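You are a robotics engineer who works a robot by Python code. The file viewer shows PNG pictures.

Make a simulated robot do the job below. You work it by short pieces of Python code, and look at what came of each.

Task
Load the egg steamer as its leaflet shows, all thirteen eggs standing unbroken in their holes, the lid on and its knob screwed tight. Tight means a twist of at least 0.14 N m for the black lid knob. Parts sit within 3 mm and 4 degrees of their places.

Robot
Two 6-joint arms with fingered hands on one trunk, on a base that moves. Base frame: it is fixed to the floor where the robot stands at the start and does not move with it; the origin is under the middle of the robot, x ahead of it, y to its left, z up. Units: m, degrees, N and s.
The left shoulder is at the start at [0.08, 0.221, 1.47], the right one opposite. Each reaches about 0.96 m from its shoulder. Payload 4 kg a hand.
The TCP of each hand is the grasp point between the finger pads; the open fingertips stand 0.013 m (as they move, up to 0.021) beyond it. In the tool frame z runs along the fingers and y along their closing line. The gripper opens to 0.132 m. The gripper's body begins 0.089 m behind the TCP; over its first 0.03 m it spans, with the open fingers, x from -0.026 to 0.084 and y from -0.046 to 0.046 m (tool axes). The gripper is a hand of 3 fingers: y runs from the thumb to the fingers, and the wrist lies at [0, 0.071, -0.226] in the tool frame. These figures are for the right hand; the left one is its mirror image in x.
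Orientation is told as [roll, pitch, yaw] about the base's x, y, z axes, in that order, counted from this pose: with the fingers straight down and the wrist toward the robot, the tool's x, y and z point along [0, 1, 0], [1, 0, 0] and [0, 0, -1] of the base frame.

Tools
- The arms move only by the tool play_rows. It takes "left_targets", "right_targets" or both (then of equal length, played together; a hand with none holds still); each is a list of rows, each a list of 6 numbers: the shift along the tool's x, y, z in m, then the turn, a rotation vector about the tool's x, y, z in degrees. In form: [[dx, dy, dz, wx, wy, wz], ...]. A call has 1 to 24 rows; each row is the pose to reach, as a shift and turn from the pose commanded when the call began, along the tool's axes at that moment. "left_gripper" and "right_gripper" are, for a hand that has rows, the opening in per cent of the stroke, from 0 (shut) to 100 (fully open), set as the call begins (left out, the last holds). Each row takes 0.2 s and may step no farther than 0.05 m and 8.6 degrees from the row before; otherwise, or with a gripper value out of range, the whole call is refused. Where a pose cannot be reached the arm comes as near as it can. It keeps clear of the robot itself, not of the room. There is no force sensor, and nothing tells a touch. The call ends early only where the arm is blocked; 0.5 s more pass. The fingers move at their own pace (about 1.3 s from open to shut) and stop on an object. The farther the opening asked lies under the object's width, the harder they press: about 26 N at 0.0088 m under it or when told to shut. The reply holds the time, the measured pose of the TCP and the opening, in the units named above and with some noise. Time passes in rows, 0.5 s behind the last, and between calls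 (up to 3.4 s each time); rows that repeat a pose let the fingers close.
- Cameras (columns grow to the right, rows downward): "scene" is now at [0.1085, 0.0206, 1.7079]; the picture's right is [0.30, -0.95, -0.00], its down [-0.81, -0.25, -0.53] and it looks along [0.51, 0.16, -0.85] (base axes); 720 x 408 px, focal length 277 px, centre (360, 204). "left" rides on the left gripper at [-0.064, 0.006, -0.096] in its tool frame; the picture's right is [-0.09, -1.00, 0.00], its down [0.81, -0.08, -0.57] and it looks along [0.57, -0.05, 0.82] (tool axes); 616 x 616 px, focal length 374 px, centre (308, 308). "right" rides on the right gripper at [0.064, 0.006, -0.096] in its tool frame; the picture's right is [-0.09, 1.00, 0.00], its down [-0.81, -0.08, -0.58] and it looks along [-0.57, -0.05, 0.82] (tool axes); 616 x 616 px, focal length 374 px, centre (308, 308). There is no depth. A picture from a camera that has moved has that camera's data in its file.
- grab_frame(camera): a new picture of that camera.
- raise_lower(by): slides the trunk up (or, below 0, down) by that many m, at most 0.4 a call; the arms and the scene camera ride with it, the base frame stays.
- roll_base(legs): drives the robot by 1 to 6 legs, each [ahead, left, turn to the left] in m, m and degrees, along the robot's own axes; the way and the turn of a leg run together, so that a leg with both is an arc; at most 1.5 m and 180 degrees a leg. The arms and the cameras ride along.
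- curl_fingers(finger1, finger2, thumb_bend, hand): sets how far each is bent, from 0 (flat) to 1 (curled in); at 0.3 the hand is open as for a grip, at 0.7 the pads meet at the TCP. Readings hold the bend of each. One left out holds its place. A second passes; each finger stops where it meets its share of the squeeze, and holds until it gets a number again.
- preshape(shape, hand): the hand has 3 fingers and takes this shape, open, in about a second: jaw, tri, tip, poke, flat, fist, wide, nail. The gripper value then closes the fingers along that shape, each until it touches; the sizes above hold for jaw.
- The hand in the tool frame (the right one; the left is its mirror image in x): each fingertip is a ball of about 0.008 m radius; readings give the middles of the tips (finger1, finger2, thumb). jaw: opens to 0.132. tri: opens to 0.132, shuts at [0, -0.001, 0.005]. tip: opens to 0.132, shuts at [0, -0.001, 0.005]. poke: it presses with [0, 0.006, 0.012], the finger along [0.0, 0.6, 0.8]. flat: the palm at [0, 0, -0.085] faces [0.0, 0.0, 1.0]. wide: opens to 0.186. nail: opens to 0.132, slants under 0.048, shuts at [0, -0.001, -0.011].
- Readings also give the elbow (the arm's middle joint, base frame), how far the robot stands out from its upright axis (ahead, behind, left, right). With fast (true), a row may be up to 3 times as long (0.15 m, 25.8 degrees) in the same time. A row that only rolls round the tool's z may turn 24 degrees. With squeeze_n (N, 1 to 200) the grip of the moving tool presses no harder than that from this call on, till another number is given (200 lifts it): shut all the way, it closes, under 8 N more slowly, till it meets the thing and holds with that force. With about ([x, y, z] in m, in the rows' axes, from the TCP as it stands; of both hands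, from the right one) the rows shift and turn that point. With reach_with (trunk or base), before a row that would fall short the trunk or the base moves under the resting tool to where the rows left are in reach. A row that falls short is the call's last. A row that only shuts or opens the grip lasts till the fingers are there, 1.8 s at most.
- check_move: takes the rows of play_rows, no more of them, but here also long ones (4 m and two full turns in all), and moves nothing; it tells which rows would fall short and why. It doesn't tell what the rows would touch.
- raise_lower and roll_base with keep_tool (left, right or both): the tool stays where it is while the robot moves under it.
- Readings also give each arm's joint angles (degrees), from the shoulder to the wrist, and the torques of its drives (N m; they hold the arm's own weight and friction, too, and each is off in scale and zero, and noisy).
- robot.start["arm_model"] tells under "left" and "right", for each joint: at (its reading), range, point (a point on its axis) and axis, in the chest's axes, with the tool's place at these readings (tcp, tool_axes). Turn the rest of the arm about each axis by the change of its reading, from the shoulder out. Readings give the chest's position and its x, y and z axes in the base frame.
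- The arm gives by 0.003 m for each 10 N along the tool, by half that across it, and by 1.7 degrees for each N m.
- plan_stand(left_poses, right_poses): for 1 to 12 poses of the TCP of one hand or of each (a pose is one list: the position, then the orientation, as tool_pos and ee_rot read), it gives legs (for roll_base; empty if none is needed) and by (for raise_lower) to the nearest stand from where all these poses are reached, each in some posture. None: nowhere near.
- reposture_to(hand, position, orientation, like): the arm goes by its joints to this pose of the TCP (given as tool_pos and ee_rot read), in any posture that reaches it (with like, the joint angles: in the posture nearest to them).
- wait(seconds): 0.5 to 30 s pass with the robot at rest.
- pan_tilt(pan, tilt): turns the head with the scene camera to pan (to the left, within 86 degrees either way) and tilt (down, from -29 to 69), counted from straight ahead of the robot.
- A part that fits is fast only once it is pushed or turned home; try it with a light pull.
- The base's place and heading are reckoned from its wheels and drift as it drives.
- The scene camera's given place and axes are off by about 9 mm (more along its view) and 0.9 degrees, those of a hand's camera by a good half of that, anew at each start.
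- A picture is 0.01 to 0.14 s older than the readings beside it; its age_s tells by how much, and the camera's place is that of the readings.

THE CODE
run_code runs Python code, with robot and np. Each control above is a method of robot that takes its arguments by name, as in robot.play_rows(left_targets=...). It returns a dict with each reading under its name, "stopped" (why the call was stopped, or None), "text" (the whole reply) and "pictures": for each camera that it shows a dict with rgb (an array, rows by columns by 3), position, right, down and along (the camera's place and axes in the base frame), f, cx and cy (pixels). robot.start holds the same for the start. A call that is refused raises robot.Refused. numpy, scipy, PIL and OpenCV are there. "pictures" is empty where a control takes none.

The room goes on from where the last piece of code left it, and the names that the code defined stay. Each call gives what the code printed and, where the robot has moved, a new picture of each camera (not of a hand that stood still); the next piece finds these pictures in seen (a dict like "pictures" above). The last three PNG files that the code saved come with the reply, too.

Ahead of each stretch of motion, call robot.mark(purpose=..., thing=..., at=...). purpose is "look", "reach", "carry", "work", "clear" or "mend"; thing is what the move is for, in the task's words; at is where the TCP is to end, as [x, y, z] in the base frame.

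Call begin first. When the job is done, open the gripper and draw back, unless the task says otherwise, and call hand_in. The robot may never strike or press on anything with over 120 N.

Request:
begin()

```text
The code runs in /workdir/runs/start0.
clock: 0.0
left_tool_pos: [0.7284, 0.2194, 0.9388]
left_ee_rot: [0.2, -28.5, -0.1]
left_width: 0.1323
left_shape: jaw
left_bend: [0.3, 0.3, 0.3]
left_fingertips: [[-0.012, 0.074, 0.005], [0.012, 0.0738, 0.0049], [-0.0002, -0.0744, 0.0044]]
left_joint angles: [0.0, 36.8, 0.0, 56.5, 0.0, -104.5, -0.1]
left_joint torques: [-0.69, 19.28, -0.49, 6.4, 0.08, -0.07, -0.02]
left_elbow: [0.337, 0.2184, 1.192]
right_tool_pos: [0.5295, -0.6827, 1.0494]
right_ee_rot: [0.0, 0.1, -0.1]
right_width: 0.1318
right_shape: jaw
right_bend: [0.3, 0.3, 0.3]
right_fingertips: [[0.0121, 0.0741, 0.005], [-0.0127, 0.0744, 0.0048], [0.0003, -0.0751, 0.0037]]
right_joint angles: [41.8, 63.5, 0.0, 23.2, -28.3, -115.7, -47.5]
right_joint torques: [-1.51, 34.6, 0.51, 6.67, -0.52, -0.43, 0.09]
right_elbow: [0.3445, -0.456, 1.3391]
trunk travel left (down, up): [-0.722, 0.118]
robot x, y, heading: [0.0006, -0.0006, 0.3]
stands out: [0.807, 0.29, 0.291, 0.74]
chest position: [0.0048, -0.0022, 1.4696]
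chest axes: [[1.0, 0.0, -0.0035], [0.0, 1.0, 0.0013], [0.0035, -0.0013, 1.0]]
head pan, tilt: [17.6, 57.7]
at 0 s; pictures: scene, right, left
```

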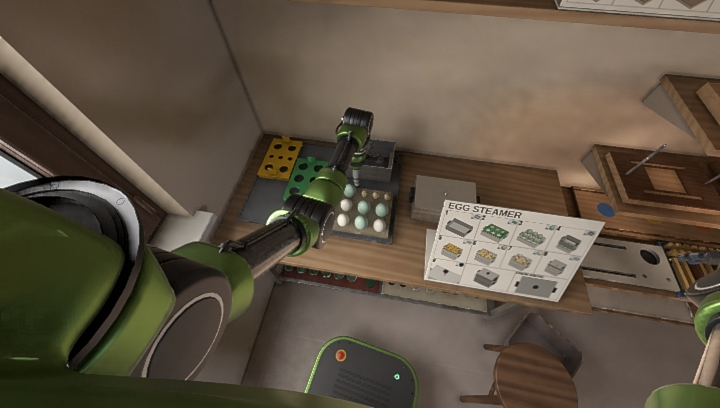

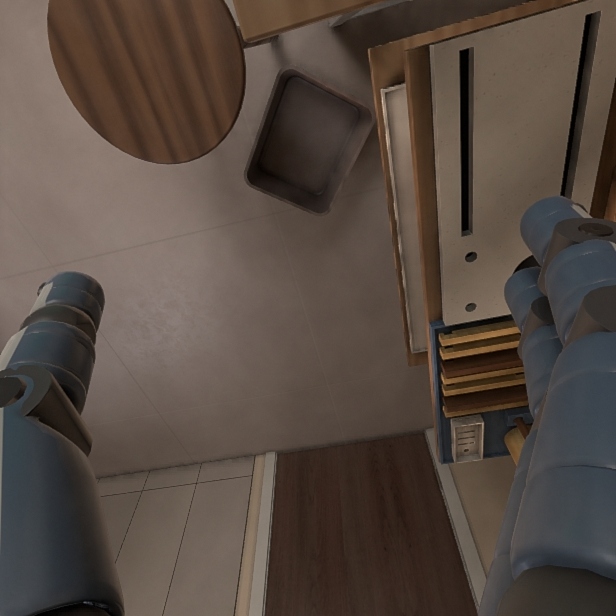

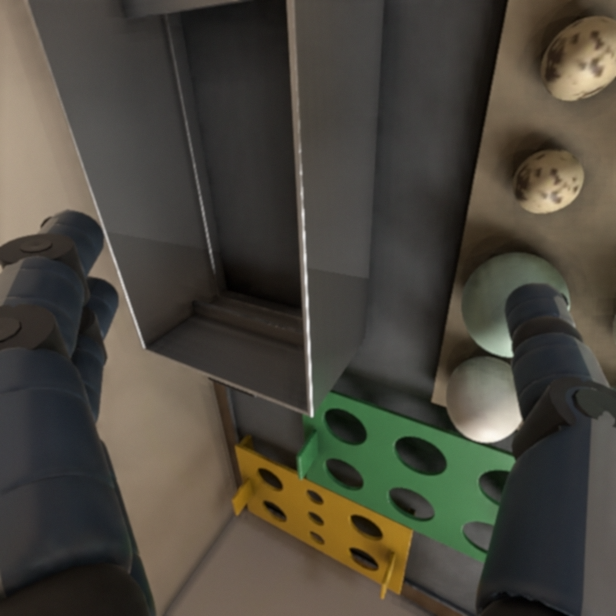

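```python
from PIL import Image
import cv2
print(robot.start.keys())
S=robot.start['pictures']
for k,v in S.items():
    print(k,{a:b for a,b in v.items() if a!='rgb'})
def save(img,name,box=None,s=1):
    im=Image.fromarray(img)
    if box: im=im.crop(box)
    if s!=1: im=im.resize((int(im.width*s),int(im.height*s)),Image.BICUBIC)
    im.save(name)
save(S['scene']['rgb'],'a.png',(410,185,620,315),6)
save(S['scene']['rgb'],'b.png',(220,100,490,270),5)
print(robot.start['arm_model'])
```

```text
dict_keys(['stopped', 'text', 'clock', 'left_tool_pos', 'left_ee_rot', 'left_width', 'left_shape', 'left_bend', 'left_fingertips', 'left_joint angles', 'left_joint torques', 'left_elbow', 'right_tool_pos', 'right_ee_rot', 'right_width', 'right_shape', 'right_bend', 'right_fingertips', 'right_joint angles', 'right_joint torques', 'right_elbow', 'trunk travel left (down, up)', 'robot x, y, heading', 'stands out', 'chest position', 'chest axes', 'head pan, tilt', 'pictures', 'arm_model'])
scene {'position': array([0.1085, 0.0206, 1.7079]), 'right': array([ 0.3019, -0.9533, -0.0023]), 'down': array([-0.8077, -0.2545, -0.5318]), 'along': array([ 0.5064,  0.1624, -0.8469]), 'f': 277.1, 'cx': 360.0, 'cy': 204.0, 'age_s': 0.032}
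right {'position': array([ 0.5358, -0.6202,  1.1474]), 'right': array([ 0.9957, -0.0926, -0.0011]), 'down': array([-0.075 , -0.8144,  0.5754]), 'along': array([-0.0543, -0.5728, -0.8179]), 'f': 373.7, 'cx': 308.0, 'cy': 308.0, 'age_s': 0.029}
left {'position': array([0.6878, 0.1558, 1.0263]), 'right': array([-0.8752, -0.0908, -0.4751]), 'down': array([-0.3398,  0.8144,  0.4704]), 'along': array([ 0.3442,  0.5732, -0.7436]), 'f': 373.7, 'cx': 308.0, 'cy': 308.0, 'age_s': 0.038}
{'left': {'at': [0.03, 36.76, 0.0, 56.5, -0.01, -104.47, -0.1], 'range': [[-107.0, 107.0], [-66.0, 124.0], [0.0, 0.0], [2.0, 147.0], [-164.0, 164.0], [-115.0, 115.0], [-172.0, 172.0]], 'point': [[0.0745, 0.2229, 0.1037], [0.0748, 0.2228, 0.0001], [0.1425, 0.2227, -0.0898], [0.3306, 0.2226, -0.2767], [0.4422, 0.2226, -0.308], [0.6743, 0.2228, -0.294], [0.6609, 0.2227, -0.3627]], 'axis': [[-0.0035, 0.0013, 1.0], [0.0006, -1.0, 0.0013], [0.0, 0.0, 0.0], [0.0006, -1.0, 0.0013], [-0.9982, -0.0007, -0.0603], [0.0006, -1.0, 0.0012], [0.191, 0.0013, 0.9816]], 'slides': [False, False, False, False, False, False, False], 'tcp': [0.7218, 0.2223, -0.5256], 'tool_axes': [[0.0012, 1.0, -0.0016], [0.8747, -0.0002, 0.4846], [0.4846, -0.002, -0.8747]]}, 'right': {'at': [41.78, 63.48, 0.0, 23.2, -28.28, -115.66, -47.54], 'range': [[-107.0, 107.0], [-66.0, 124.0], [0.0, 0.0], [2.0, 147.0], [-164.0, 164.0], [-115.0, 115.0], [-172.0, 172.0]], 'point': [[0.0745, -0.2187, 0.1043], [0.0748, -0.2189, 0.0007], [0.1501, -0.286, -0.0492], [0.3381, -0.4539, -0.1315], [0.4181, -0.5253, -0.1754], [0.5913, -0.68, -0.188], [0.5466, -0.6801, -0.2419]], 'axis': [[0.0035, -0.0013, -1.0], [-0.6663, -0.7457, -0.0013], [0.0, 0.0, 0.0], [-0.6663, -0.7457, -0.0013], [0.7446, -0.6653, -0.0543], [-0.568, -0.6743, 0.4719], [-0.6384, -0.0009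, -0.7697]], 'slides': [False, False, False, False, False, False, False], 'tcp': [0.5219, -0.6803, -0.414], 'tool_axes': [[0.0002, 1.0, -0.0013], [1.0, -0.0002, 0.0057], [0.0057, -0.0013, -1.0]]}}
at 0 s; pictures: a.png, b.png
```

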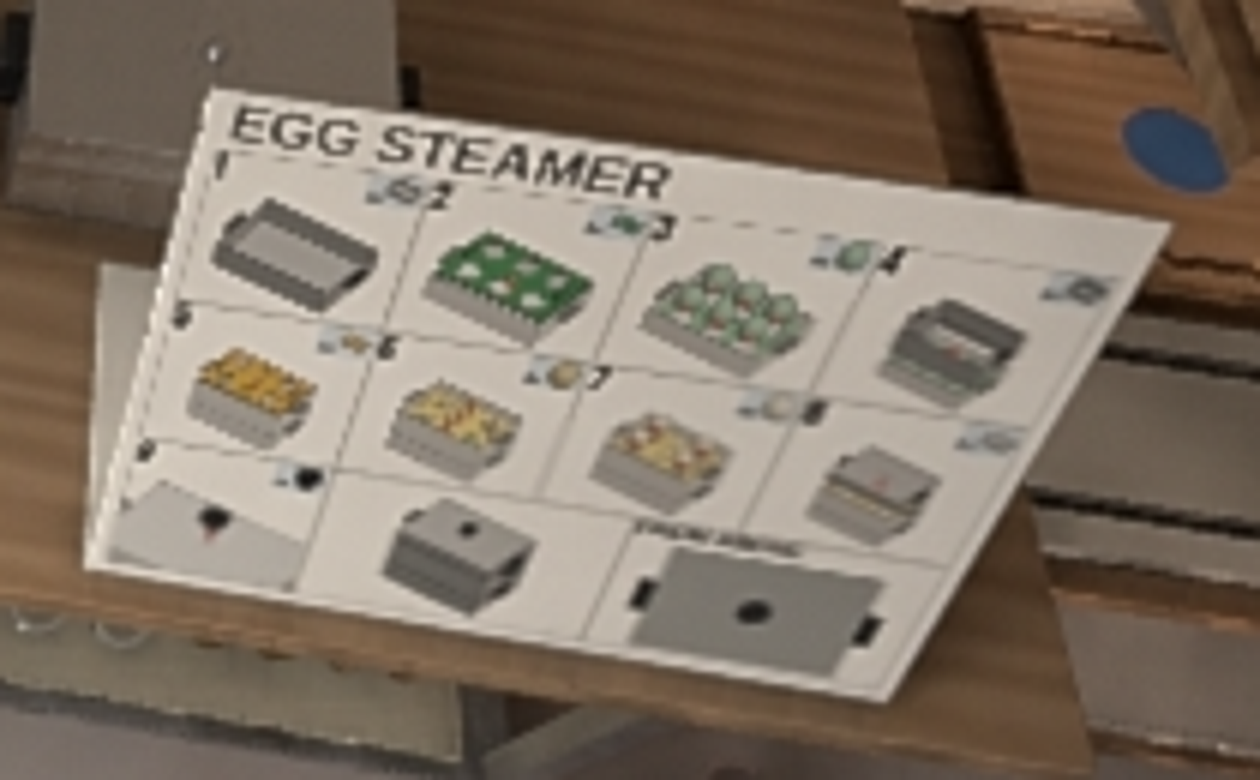

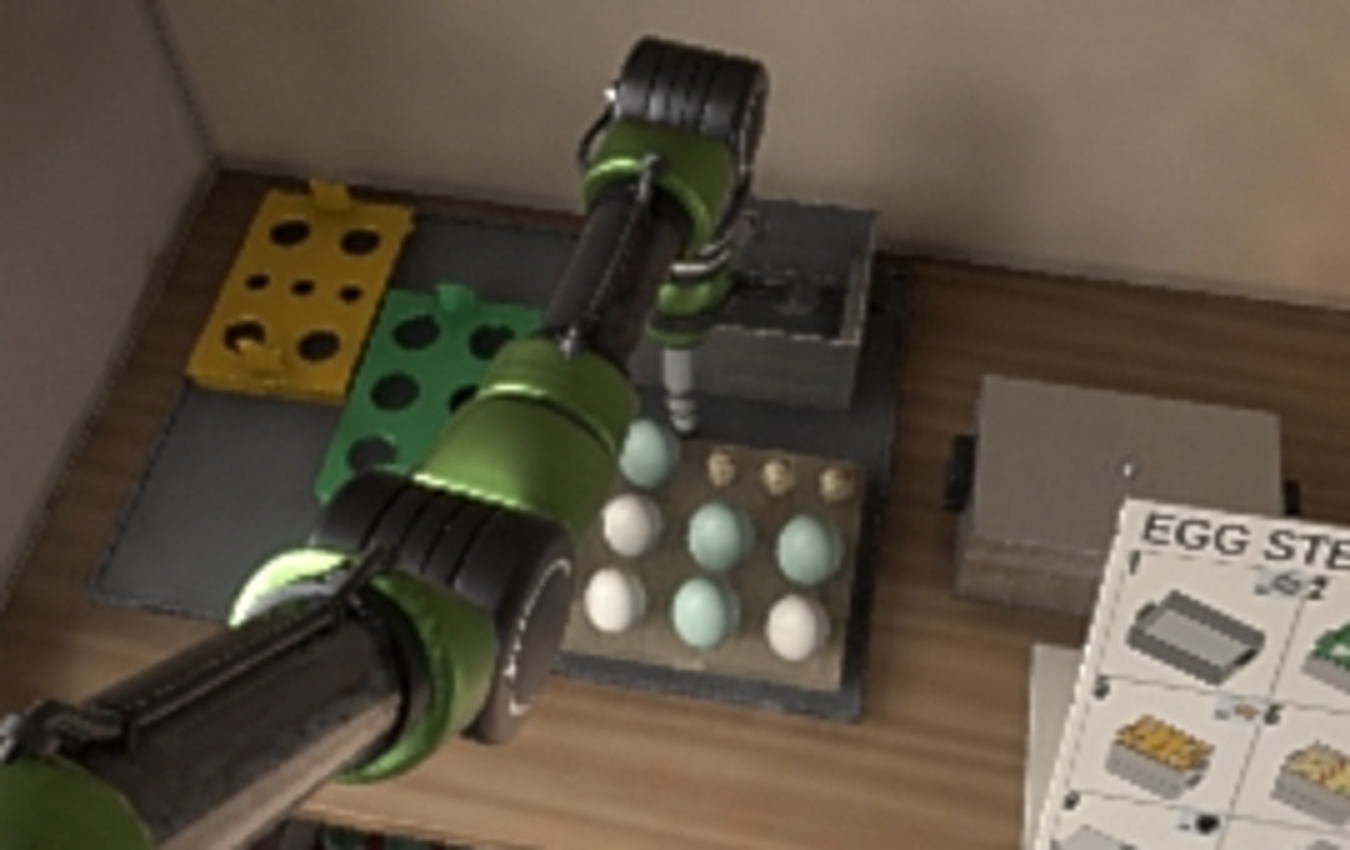

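```python
def grab(cam,n=1):
    acc=None
    for i in range(n):
        r=robot.grab_frame(camera=cam)
        p=r['pictures'][cam]
        acc=p['rgb'].astype(float) if acc is None else acc+p['rgb']
    p=dict(p); p['rgb']=np.clip(acc/n+0.5,0,255).astype(np.uint8); p['f32']=acc/n
    return p
sc0=grab('scene',8)
r=robot.grab_frame(camera='left'); print(r['text'])
def save(img,name,box=None,s=1,gam=1.0):
    if gam!=1.0: img=(255*(img/255.)**gam).astype(np.uint8)
    im=Image.fromarray(img)
    if box: im=im.crop(box)
    if s!=1: im=im.resize((int(im.width*s),int(im.height*s)),Image.LANCZOS)
    im.save(name)
save(sc0['rgb'],'a.png',(420,195,612,305),8)
save(sc0['rgb'],'b.png',(320,125,490,255),8,0.7)
l0=grab('left',4)
save(l0['rgb'],'c.png',None,2,0.7)
```

```text
taken
at 0 s; pictures: a.png, b.png, c.png
```

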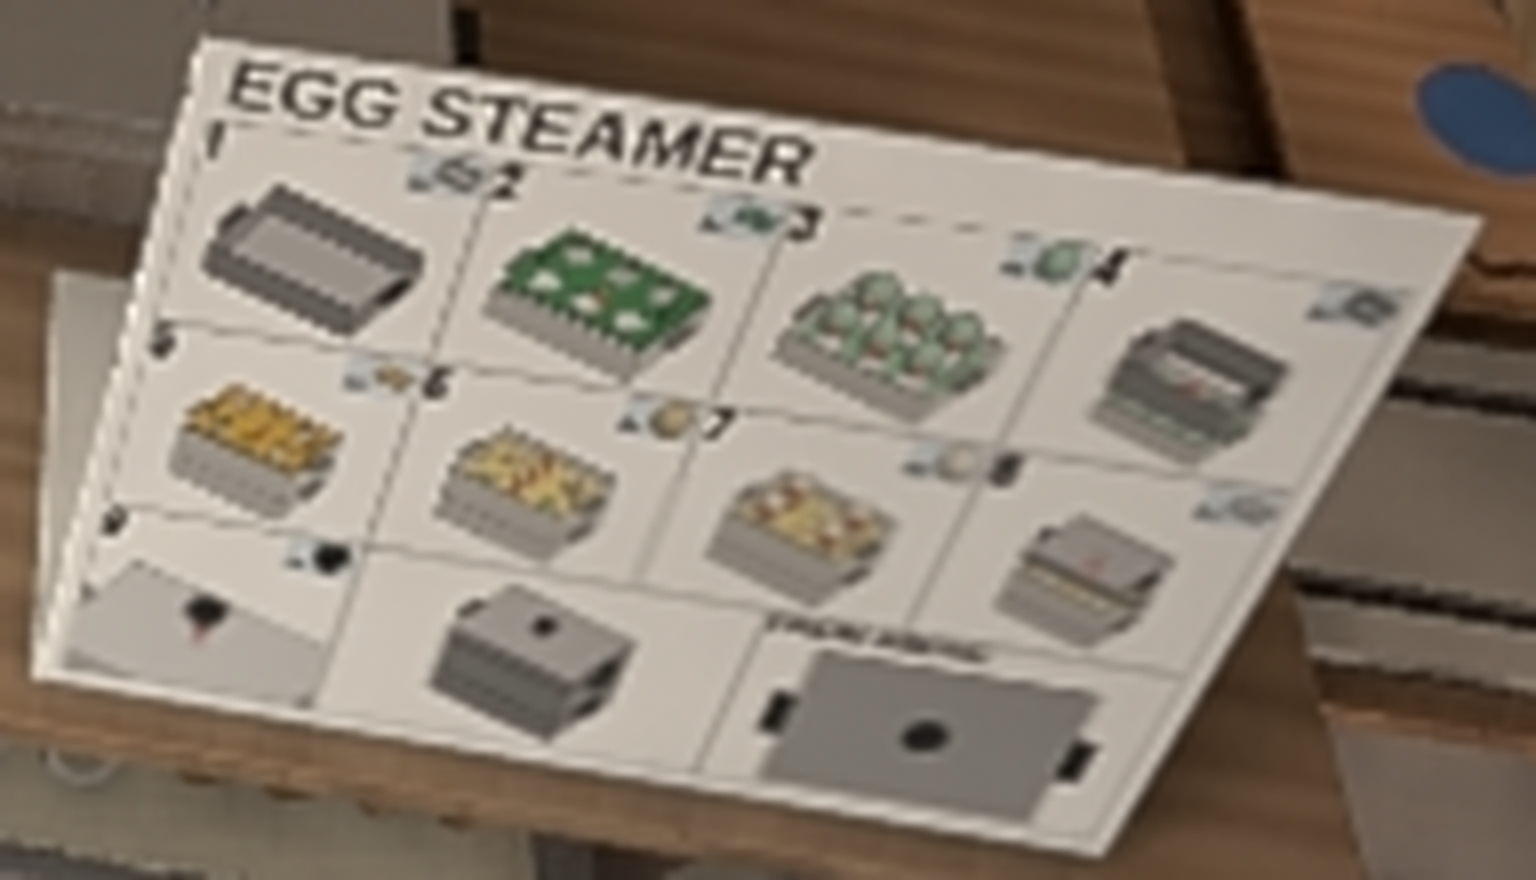

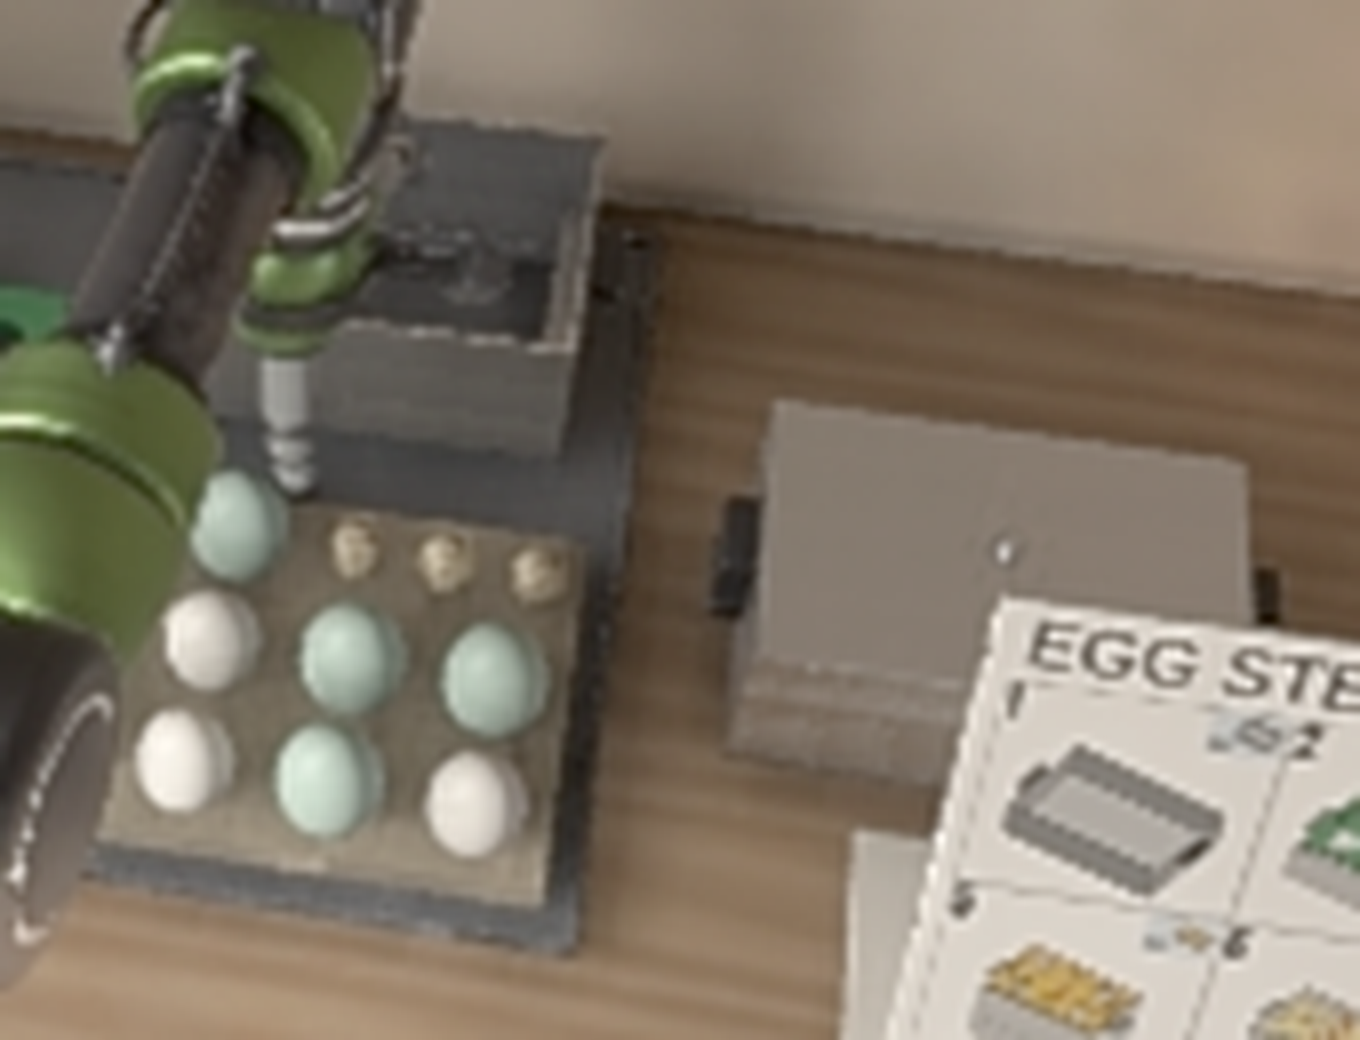

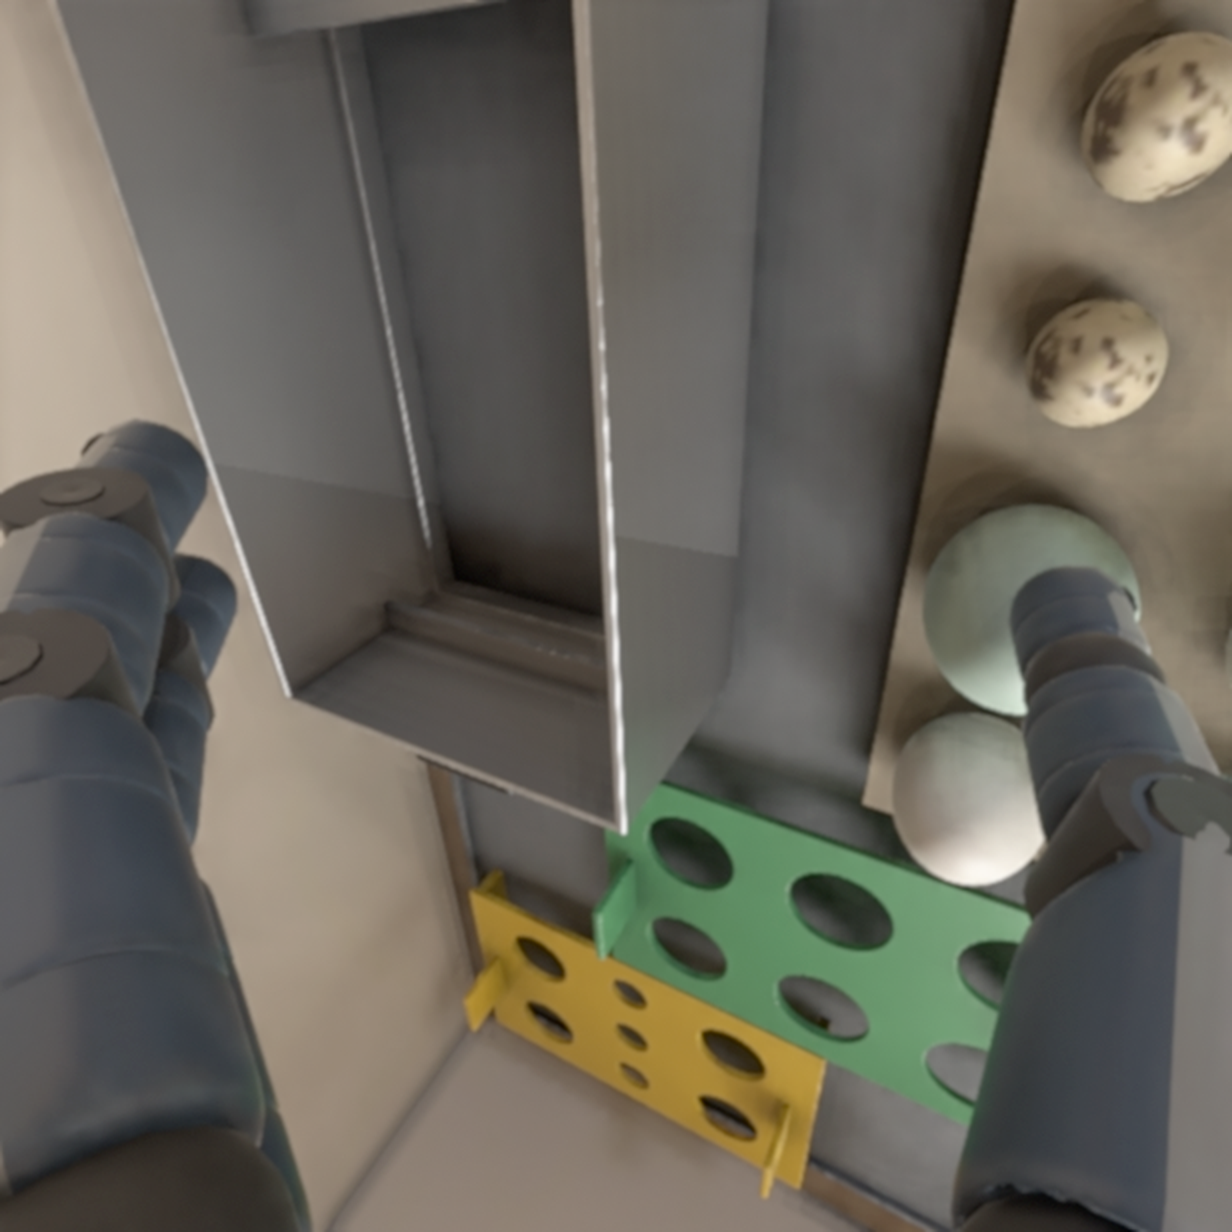

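```python
def ray(p,u,v):
    d=np.array(p['along'])+np.array(p['right'])*(u-p['cx'])/p['f']+np.array(p['down'])*(v-p['cy'])/p['f']
    return np.array(p['position']),d/np.linalg.norm(d)
def onz(p,u,v,z):
    o,d=ray(p,u,v); return o+d*(z-o[2])/d[2]
def proj(p,X):
    X=np.asarray(X,float)-np.array(p['position'])
    z=X@np.array(p['along'])
    return np.stack([p['cx']+p['f']*(X@np.array(p['right']))/z,p['cy']+p['f']*(X@np.array(p['down']))/z],-1)
def tri(*obs):
    A=np.zeros((3,3));b=np.zeros(3)
    rs=[ray(*o) for o in obs]
    for o,d in rs:
        M=np.eye(3)-np.outer(d,d);A+=M;b+=M@o
    X=np.linalg.solve(A,b)
    return X.round(4),[round(float(np.linalg.norm(np.cross(X-o,d))),4) for o,d in rs]
np.set_printoptions(precision=4,suppress=True,linewidth=160)
print('quail1',tri((sc0,320+352/8,125+549/8),(l0,549,181)))
print('quail2',tri((sc0,320+445/8,125+561/8),(l0,583,58)))
print('green',tri((sc0,320+238/8,125+525/8),(l0,516,304)))
print('yellow corner near right',tri((sc0,220+348/5,100+390/5),(l0,412,530)))
print('yellow corner far right',tri((sc0,220+412/5,100+209/5),(l0,236,446)))
print('yellow corner near left',tri((sc0,220+188/5,100+375/5),(l0,401,593)))
for n,(u,v) in dict(matNL=(239,219),matNR=(392,243),matFR=(402,154),tabFL=(263,134),tabFR=(557,172),tabNR=(592,314),lidbot=(411,218)).items():
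    print(n,[onz(sc0,u,v,z) for z in (0.72,0.76,0.8)])
```

```text
quail1 (array([0.6723, 0.1882, 0.8466]), [0.0029, 0.0029])
quail2 (array([0.6794, 0.1465, 0.8437]), [0.0044, 0.0044])
green (array([0.6639, 0.2403, 0.8557]), [0.0019, 0.0019])
yellow corner near right (array([0.6575, 0.4863, 0.838 ]), [0.003, 0.003])
yellow corner far right (array([0.8503, 0.5193, 0.8354]), [0.0062, 0.0062])
yellow corner near left (array([0.6376, 0.6194, 0.8299]), [0.0032, 0.0032])
matNL [array([0.4822, 0.6586, 0.72  ]), array([0.467 , 0.6328, 0.76  ]), array([0.4519, 0.6069, 0.8   ])]
matNR [array([0.5666, 0.0383, 0.72  ]), array([0.5481, 0.0376, 0.76  ]), array([0.5295, 0.0368, 0.8   ])]
matFR [array([1.0262, 0.1045, 0.72  ]), array([0.989 , 0.1011, 0.76  ]), array([0.9519, 0.0977, 0.8   ])]
tabFL [array([0.9479, 0.7984, 0.72  ]), array([0.9139, 0.7669, 0.76  ]), array([0.8799, 0.7354, 0.8   ])]
tabFR [array([ 1.1305, -0.5893,  0.72  ]), array([ 1.0891, -0.5646,  0.76  ]), array([ 1.0478, -0.5399,  0.8   ])]
tabNR [array([ 0.5172, -0.6661,  0.72  ]), array([ 0.5007, -0.6383,  0.76  ]), array([ 0.4841, -0.6105,  0.8   ])]
lidbot [array([ 0.6974, -0.0087,  0.72  ]), array([ 0.6736, -0.0075,  0.76  ]), array([ 0.6498, -0.0063,  0.8   ])]
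at 0 s; pictures: none, as the robot has not moved
```

```python
from scipy.spatial.transform import Rotation as Rot, Slerp
from scipy.optimize import least_squares
AM=robot.start['arm_model']
R0=np.array([[0,1,0],[1,0,0],[0,0,-1]],float).T
def rpy2R(r): return Rot.from_euler('xyz',r,degrees=True).as_matrix()@R0
def R2rpy(R): return Rot.from_matrix(R@R0.T).as_euler('xyz',degrees=True)
print(rpy2R(robot.start['left_ee_rot']).T)
IDX=[0,1,3,4,5,6]
def fk(h,q,pts=False):
    m=AM[h]; R=np.eye(3); t=np.zeros(3); P=[]
    for i in range(7):
        p=np.array(m['point'][i]); P.append(R@p+t)
        if i==2: continue
        a=np.array(m['axis'][i]);a=a/np.linalg.norm(a)
        Ri=Rot.from_rotvec(a*np.radians(q[i]-m['at'][i])).as_matrix()
        t=R@(p-Ri@p)+t; R=R@Ri
    T=np.array(m['tool_axes']).T; U,_,V=np.linalg.svd(T); T=U@V
    if pts: return R@np.array(m['tcp'])+t,R@T,np.array(P)
    return R@np.array(m['tcp'])+t,R@T
def ik(h,pos,R,chest,q0):
    m=AM[h]; rg=np.array(m['range'])[IDX]
    def f(x):
        q=np.zeros(7);q[IDX]=x
        p,Rr=fk(h,q)
        return np.r_[(p+chest-pos)*1000/3,np.degrees(Rot.from_matrix(Rr@R.T).as_rotvec())]
    x0=np.clip(np.array(q0,float)[IDX],rg[:,0]+0.5,rg[:,1]-0.5)
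    s=least_squares(f,x0,bounds=(rg[:,0],rg[:,1]),max_nfev=60)
    q=np.zeros(7);q[IDX]=s.x
    return q,float(np.linalg.norm(s.fun))
ch=np.array(robot.start['chest position'])
for h in ('left','right'):
    p,R=fk(h,robot.start[h+'_joint angles']); print(p+ch,R2rpy(R))
for dx,dz in ((0.12,-0.05),(0.12,-0.15)):
  c=ch+[dx,0,dz]
  print('stand',dx,dz)
  for name,pos in dict(pan=(0.72,-0.11,0.86),panhi=(0.72,-0.11,1.05),egg=(0.56,0.2,0.86),tier=(0.82,0.2,0.9),yel=(0.66,0.55,0.86)).items():
    for yaw in (0,-45,-90,-135,45,90,135):
        q,e=ik('left',np.array(pos),rpy2R([0,0,yaw]),c,[0,37,0,56,0,-100,-yaw*0.8])
        print(name,yaw,q.round(0),round(e,1))
```

```text
[[ 0.0001  1.      0.0031]
 [ 0.8788 -0.0015  0.4772]
 [ 0.4772  0.0027 -0.8788]]
[0.7268 0.2197 0.9444] [ -0.1178 -28.9973  -0.0407]
[ 0.5265 -0.6828  1.0559] [-0.1054 -0.3013 -0.0797]
stand 0.12 -0.05
pan 0 [ -29.   57.    0.   12.   19. -100.   27.] 6.8
pan -45 [ -34.   58.    0.   12.   -7. -103.  -11.] 8.3
pan -90 [-38.  57.   0.  12. -31. -93. -47.] 3.3
pan -135 [-39.  39.   0.  45. 140.  82.  89.] 0.0
pan 45 [-26.  51.   0.  23.  37. -89.  66.] 0.0
pan 90 [-27.  34.   0.  55.  37. -73. 110.] 0.0
pan 135 [ -36.   26.    0.   67.  -10.  -52. -172.] 16.7
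panhi 0 [ -29.   76.    0.    2.   21. -115.   34.] 6.7
panhi -45 [ -33.   76.    0.    2.   -8. -115.  -14.] 10.3
panhi -90 [ -38.   76.    0.    2.  -32. -110.  -55.] 8.9
panhi -135 [-35.  35.   0.  90. -22. -90. 172.] 80.5
panhi 45 [ -26.   47.    0.   63.   43. -115.   90.] 3.1
panhi 90 [-27.  38.   0.  80.  35. -96. 127.] 0.0
panhi 135 [ -33.   32.    0.   90.   -2.  -81. -172.] 19.7
egg 0 [  -3.   -8.    0.  107.    2. -115.    4.] 26.7
egg -45 [  -8.   -4.    0.  105.  -27. -115.  -50.] 17.7
egg -90 [ -14.   -1.    0.  104.  -41. -109.  -88.] 0.0
egg -135 [ 19. -25.   0. 116.  28. -41. 172.] 42.2
egg 45 [   2.   -3.    0.  105.   30. -115.   57.] 15.0
egg 90 [   8.   -3.    0.  106.   41. -105.   93.] 0.0
egg 135 [ -23.  -23.    0.  117.  -25.  -46. -172.] 37.7
tier 0 [  -2.   61.    0.   12.    1. -108.    2.] 6.0
tier -45 [  -6.   60.    0.   12.  -25. -102.  -38.] 2.9
tier -90 [ -8.  44.   0.  44. -40. -94. -82.] 0.0
tier -135 [  8.  23.   0.  72.  22. -48. 172.] 49.0
tier 45 [   3.   60.    0.   12.   26. -101.   41.] 2.3
tier 90 [  5.  42.   0.  47.  40. -92.  86.] 0.0
tier 135 [ -11.   23.    0.   72.  -20.  -50. -172.] 45.7
yel 0 [  32.   46.    0.   33.  -22. -113.  -34.] 0.0
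yel -45 [  29.   34.    0.   55.  -39. -100.  -77.] 0.0
yel -90 [  29.   23.    0.   72.  -35.  -76. -117.] 0.0
yel -135 [ 39.  17.   0.  80.   9. -57. 172.] 14.1
yel 45 [  37.   52.    0.   22.    6. -113.    9.] 0.0
yel 90 [  41.   41.    0.   43.   31. -110.   53.] 0.0
yel 135 [  43.   29.    0.   63. -140.   90.  -87.] 0.0
stand 0.12 -0.15
pan 0 [ -29.   63.    0.   17.   20. -115.   32.] 0.8
pan -45 [ -34.   66.    0.   10.   -8. -115.  -12.] 0.7
pan -90 [ -38.   50.    0.   41.  -34. -115.  -61.] 0.0
pan -135 [-39.  38.   0.  64. 140.  96.  77.] 0.0
pan 45 [ -26.   45.    0.   52.   40. -108.   80.] 0.0
pan 90 [-27.  34.   0.  71.  35. -86. 120.] 0.0
pan 135 [ -35.   27.    0.   82.   -7.  -68. -172.] 18.8
panhi 0 [ -30.   84.    0.    2.   23. -115.   43.] 20.8
panhi -45 [ -35.   37.    0.   86.  -24. -115.  -31.] 54.0
panhi -90 [ -40.   50.    0.   69.  -51. -115.  -89.] 27.6
panhi -135 [ -41.   44.    0.   93.  -42. -105.  172.] 73.6
panhi 45 [ -25.   50.    0.   72.   50. -115.  103.] 14.2
panhi 90 [ -27.   46.    0.   84.   37. -106.  135.] 0.0
panhi 135 [ -31.   41.    0.   94.    5.  -95. -172.] 19.4
egg 0 [  -3.  -14.    0.  126.    2. -115.    5.] 39.7
egg -45 [  -7.   -9.    0.  124.  -30. -115.  -58.] 30.3
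egg -90 [ -14.   -1.    0.  120.  -45. -115. -100.] 6.4
egg -135 [ 21. -26.   0. 133.  26. -54. 172.] 46.5
egg 45 [   2.   -8.    0.  123.   33. -115.   65.] 27.5
egg 90 [   8.    0.    0.  120.   45. -115.  105.] 2.7
egg 135 [ -24.  -23.    0.  133.  -22.  -59. -172.] 41.7
tier 0 [  -2.   73.    0.    2.    1. -115.    2.] 0.6
tier -45 [  -6.   67.    0.   14.  -26. -115.  -43.] 3.8
tier -90 [  -8.   44.    0.   61.  -42. -107.  -93.] 0.0
tier -135 [  3.  28.   0.  87.   5. -71. 172.] 52.2
tier 45 [   3.   66.    0.   17.   28. -115.   47.] 4.3
tier 90 [   5.   43.    0.   63.   41. -105.   97.] 0.0
tier 135 [  -6.   28.    0.   86.   -5.  -71. -172.] 48.7
yel 0 [  32.   68.    0.    2.  -21. -113.  -33.] 10.0
yel -45 [  29.   34.    0.   71.  -42. -112.  -88.] 0.0
yel -90 [  29.   25.    0.   86.  -34.  -89. -126.] 0.0
yel -135 [ 38.  20.   0.  94.   6. -73. 172.] 15.9
yel 45 [  37.   68.    0.    2.    6. -115.    9.] 8.5
yel 90 [  41.   37.    0.   63.   36. -115.   67.] 13.0
yel 135 [  43.   30.    0.   78. -139.  102.  -77.] 0.0
at 0 s; pictures: none, as the robot has not moved
```

```python
robot.mark(purpose='look',thing='egg steamer and the shelf over it',at=list(robot.start['left_tool_pos']))
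r=robot.pan_tilt(pan=5,tilt=36)
print(r['text'])
sc1=grab('scene',8)
save(sc1['rgb'],'a.png',None,2,0.8)
```

```text
clock: 1.2
left_tool_pos: [0.7285, 0.2192, 0.939]
left_ee_rot: [0.1, -28.5, -0.1]
left_width: 0.1323
left_shape: jaw
left_bend: [0.3, 0.3, 0.3]
left_fingertips: [[-0.012, 0.074, 0.005], [0.012, 0.0738, 0.0049], [-0.0002, -0.0744, 0.0044]]
left_joint angles: [0.0, 36.8, 0.0, 56.4, -0.1, -104.5, -0.1]
left_joint torques: [-0.71, 19.01, -0.57, 6.32, 0.1, -0.06, -0.04]
left_elbow: [0.337, 0.2184, 1.192]
right_tool_pos: [0.5294, -0.683, 1.0495]
right_ee_rot: [0.1, 0.1, -0.1]
right_width: 0.1318
right_shape: jaw
right_bend: [0.3, 0.3, 0.3]
right_fingertips: [[0.0121, 0.0741, 0.005], [-0.0127, 0.0744, 0.0048], [0.0003, -0.0751, 0.0037]]
right_joint angles: [41.8, 63.9, 0.0, 22.4, -28.2, -115.4, -47.4]
right_joint torques: [-1.26, 34.25, 0.51, 6.37, -0.52, -0.4, 0.07]
right_elbow: [0.3414, -0.4605, 1.3392]
trunk travel left (down, up): [-0.722, 0.118]
robot x, y, heading: [0.0006, -0.0006, 0.3]
stands out: [0.807, 0.29, 0.29, 0.74]
chest position: [0.0047, -0.0022, 1.4696]
chest axes: [[1.0, 0.0, -0.0035], [0.0, 1.0, 0.0013], [0.0035, -0.0013, 1.0]]
head pan, tilt: [5.1, 36.0]
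at 1 s; pictures: scene, a.png
```

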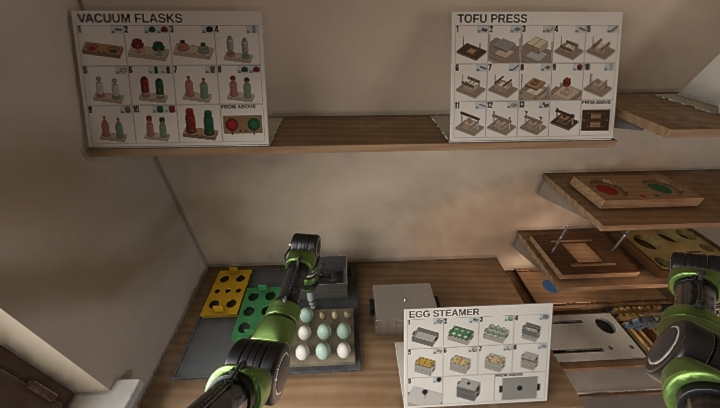

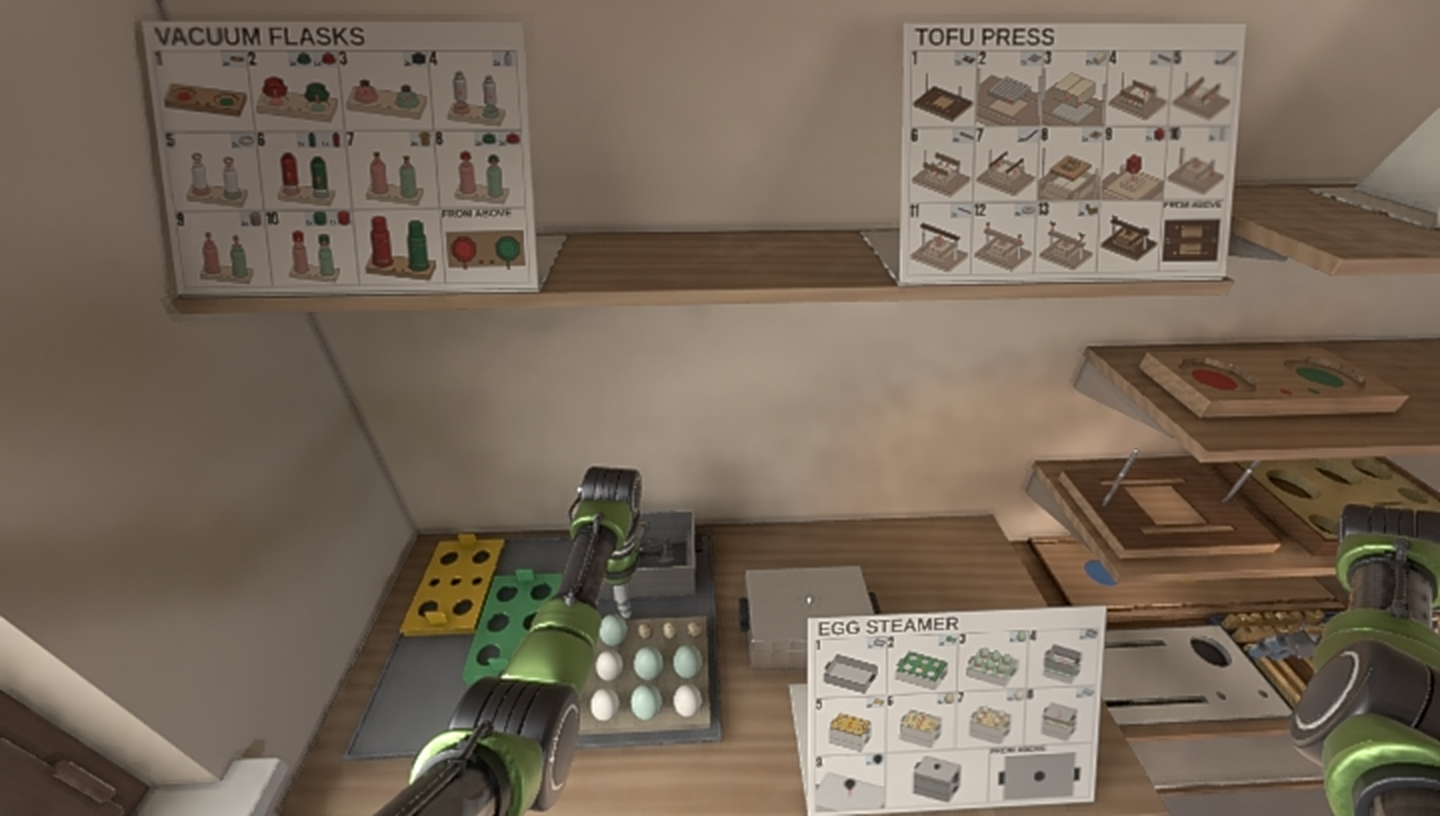

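```python
print({a:b for a,b in sc1.items() if a not in('rgb','f32')})
def onx(p,u,v,x):
    o,d=ray(p,u,v); return o+d*(x-o[0])/d[0]
print('table far', onz(sc1,208,266,0.81),onz(sc1,498,258,0.81),'near right',onz(sc1,580,404,0.81), 'left edge',onz(sc1,140,404,0.81))
for x in (0.88,0.92):
    a=onx(sc1,350,115.5,x); print('shelf rear top',a,'front top',onz(sc1,350,144,a[2]), onz(sc1,615,141,a[2]))
    a=onx(sc1,545,173,x); print('side shelf 2 rear',a,onz(sc1,600,226,a[2]))
    a=onx(sc1,517,231,x); print('side shelf 3 rear',a,onz(sc1,565,290,a[2]))
print('leaflet bottom', onz(sc0,424.5,279.5,0.812),onz(sc0,558,301.5,0.812),'foot',onz(sc0,427,229,0.812))
for z in (0.98,1.0,1.02,1.04):
    a,b=onz(sc0,445.5,199.5,z),onz(sc0,605,222,z); print('top',a,b,np.linalg.norm(a-b))
save(sc1['rgb'],'a.png',(395,298,560,408),8,0.9)
save(sc1['rgb'],'b.png',(280,245,450,380),8,0.7)
```

```text
{'position': array([0.1335, 0.0063, 1.7411]), 'right': array([ 0.0881, -0.9961, -0.0016]), 'down': array([-0.5883, -0.0507, -0.807 ]), 'along': array([ 0.8038,  0.0721, -0.5905]), 'f': 277.1, 'cx': 360.0, 'cy': 204.0, 'age_s': 0.019}
table far [0.8877 0.7403 0.81  ] [ 1.0453 -0.5333  0.81  ] near right [ 0.4896 -0.5926  0.81  ] left edge [0.3792 0.663  0.81  ]
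shelf rear top [0.88   0.1001 1.4899] front top [0.6944 0.0782 1.4899] [ 0.76   -0.5061  1.4899]
side shelf 2 rear [ 0.88   -0.4659  1.338 ] [ 0.6456 -0.482   1.338 ]
side shelf 3 rear [ 0.88   -0.4598  1.113 ] [ 0.6454 -0.5013  1.113 ]
shelf rear top [0.92   0.1052 1.4764] front top [0.7244 0.0821 1.4764] [ 0.7936 -0.5335  1.4764]
side shelf 2 rear [ 0.92   -0.4912  1.3164] [ 0.673  -0.5081  1.3164]
side shelf 3 rear [ 0.92   -0.4847  1.0794] [ 0.6728 -0.5284  1.0794]
leaflet bottom [ 0.4304 -0.0957  0.812 ] [ 0.4873 -0.5056  0.812 ] foot [ 0.6153 -0.0705  0.812 ]
top [ 0.6401 -0.0901  0.98  ] [ 0.7024 -0.5537  0.98  ] 0.4677194391493289
top [ 0.6255 -0.0871  1.    ] [ 0.6861 -0.5379  1.    ] 0.45486823873308135
top [ 0.6108 -0.084   1.02  ] [ 0.6698 -0.5221  1.02  ] 0.44201703831683387
top [ 0.5962 -0.081   1.04  ] [ 0.6535 -0.5063  1.04  ] 0.4291658379005862
at 1 s; pictures: a.png, b.png
```

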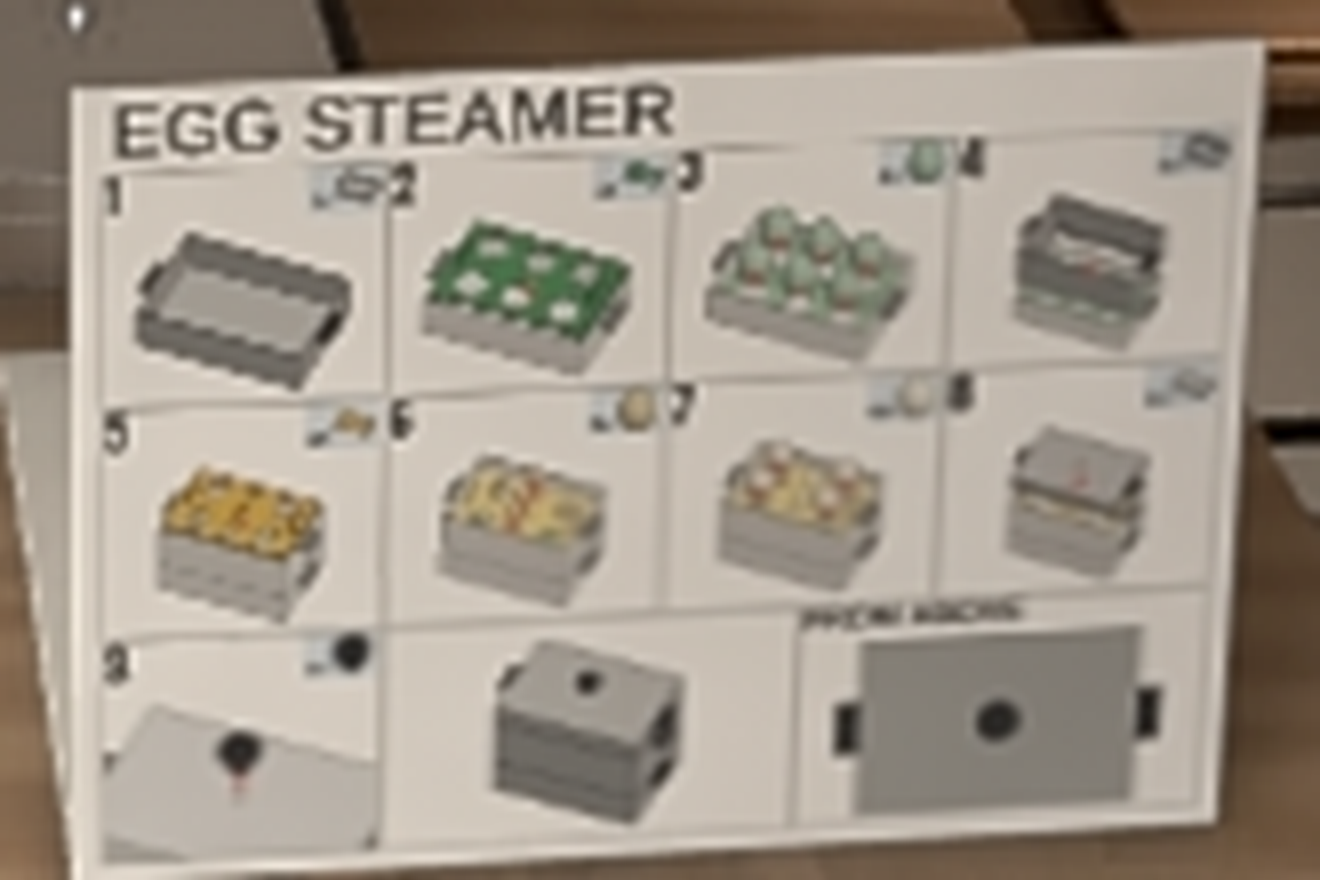

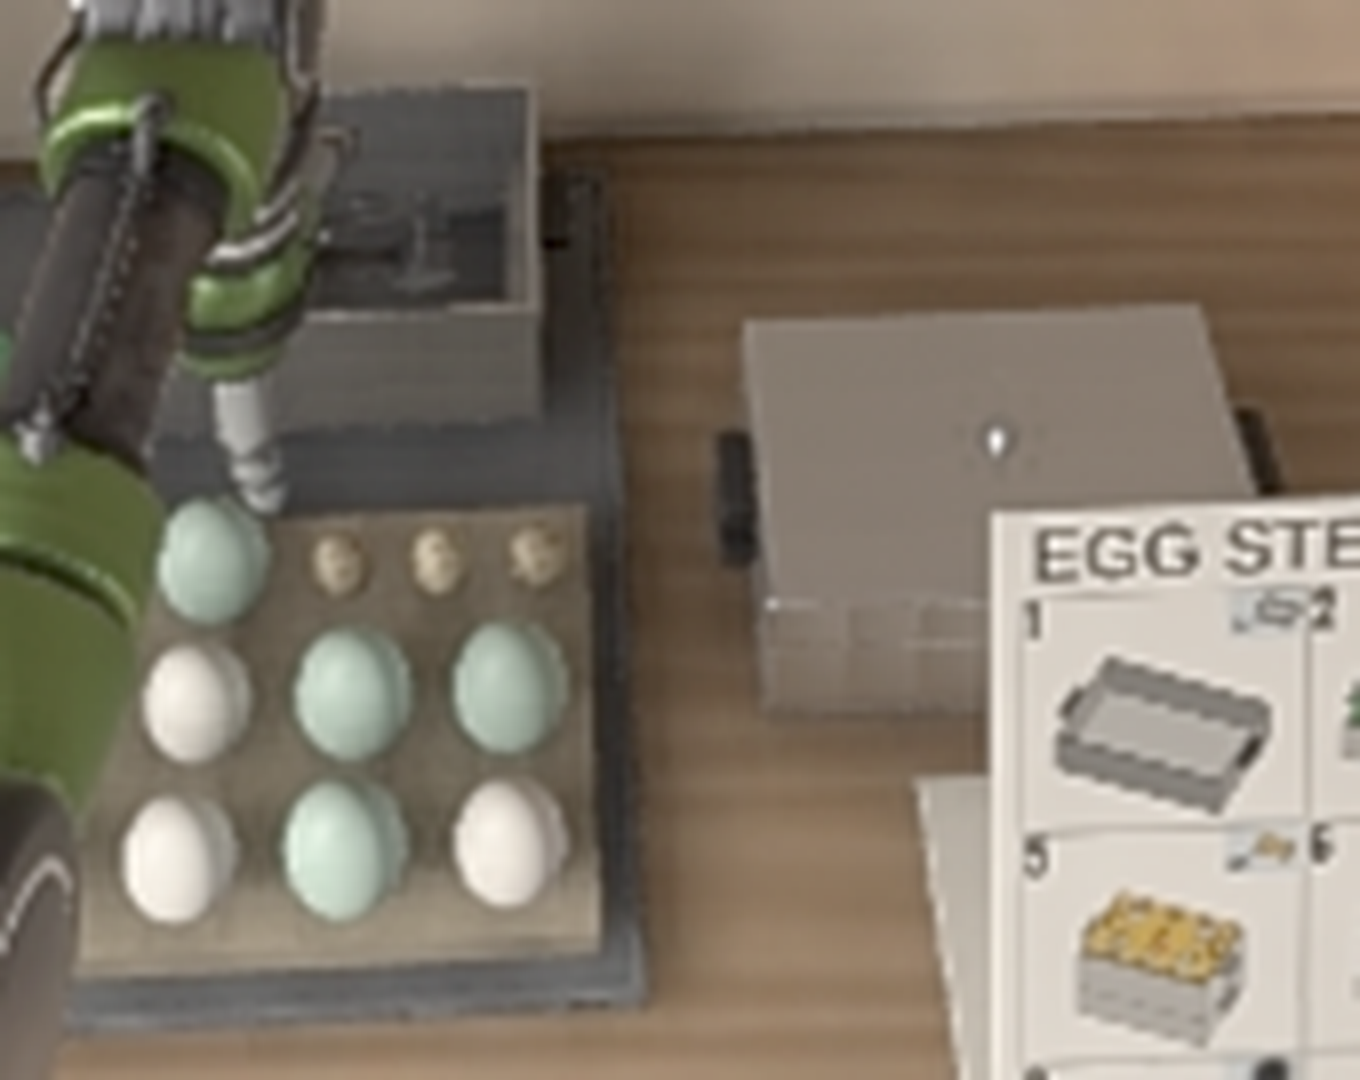

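```python
TH=np.radians(7.0); RT=Rot.from_euler('z',TH).as_matrix()
def T(X): return np.asarray(X)@RT      # base->table
def B(X): return np.asarray(X)@RT.T    # table->base
for n,(u,v) in dict(edge1=(290,262.5),edge2=(420,286),edge3=(592,314),matNL=(239,219),matNR=(392,243),matFR=(402,154),tabFL=(263,134),tabFR=(557,172),lidbot=(411,218.5),foot=(427,229),leafBL=(424.5,279.5)).items():
    print(n,T(onz(sc0,u,v,0.805)))
for z in (0.87,0.885):
  for n,(u,v) in dict(FL=(373,285.3),FR=(430,283),NL=(375.6,320.5),stud=(404.5,300)).items(): print(z,n,T(onz(sc1,u,v,z)))
for z in (0.1,0.3,0.5):
    print('low shelf',z,T(onz(sc0,330,288,z)),T(onz(sc0,440,305,z)),'base front',onz(sc0,365,338,z),onz(sc0,307,385,z),onz(sc0,422,385,z),'stool',onz(sc0,494,380,z+0.2),onz(sc0,530,343,z+0.2))
print('leaf top',T(onz(sc0,445.5,199.5,1.06)),T(onz(sc0,605,222,1.06)))
save(sc0['rgb'],'a.png',(200,230,620,408),3.5,0.6)
```

```text
edge1 [0.393  0.3042 0.805 ]
edge2 [ 0.3939 -0.1356  0.805 ]
edge3 [ 0.4045 -0.6612  0.805 ]
matNL [0.5202 0.5444 0.805 ]
matNR [ 0.5278 -0.0278  0.805 ]
matFR [ 0.952  -0.0189  0.805 ]
tabFL [0.9583 0.6193 0.805 ]
tabFR [ 0.9694 -0.6599  0.805 ]
lidbot [ 0.6391 -0.0851  0.805 ]
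foot [ 0.606  -0.1462  0.805 ]
leafBL [ 0.418  -0.1487  0.805 ]
0.87 FL [ 0.7986 -0.0806  0.87  ]
0.87 FR [ 0.8015 -0.2994  0.87  ]
0.87 NL [ 0.6547 -0.079   0.87  ]
0.87 stud [ 0.7305 -0.1897  0.87  ]
0.885 FL [ 0.7871 -0.0794  0.885 ]
0.885 FR [ 0.79   -0.2945  0.885 ]
0.885 NL [ 0.6457 -0.0778  0.885 ]
0.885 stud [ 0.7202 -0.1866  0.885 ]
low shelf 0.1 [0.5092 0.2611 0.1   ] [ 0.53   -0.3641  0.1   ] base front [0.2851 0.0528 0.1   ] [0.0022 0.261  0.1   ] [ 0.1709 -0.2716  0.1   ] stool [ 0.274  -0.5259  0.3   ] [ 0.4702 -0.674   0.3   ]
low shelf 0.3 [0.4596 0.2296 0.3   ] [ 0.4778 -0.3179  0.3   ] base front [0.2631 0.0488 0.3   ] [0.0154 0.2311 0.3   ] [ 0.1631 -0.2353  0.3   ] stool [ 0.2505 -0.4482  0.5   ] [ 0.4188 -0.5753  0.5   ]
low shelf 0.5 [0.41  0.198 0.5  ] [ 0.4255 -0.2717  0.5   ] base front [0.2412 0.0448 0.5   ] [0.0286 0.2012 0.5   ] [ 0.1554 -0.1989  0.5   ] stool [ 0.227  -0.3706  0.7   ] [ 0.3674 -0.4766  0.7   ]
leaf top [ 0.5678 -0.1483  1.06  ] [ 0.5726 -0.5645  1.06  ]
at 1 s; pictures: a.png
```

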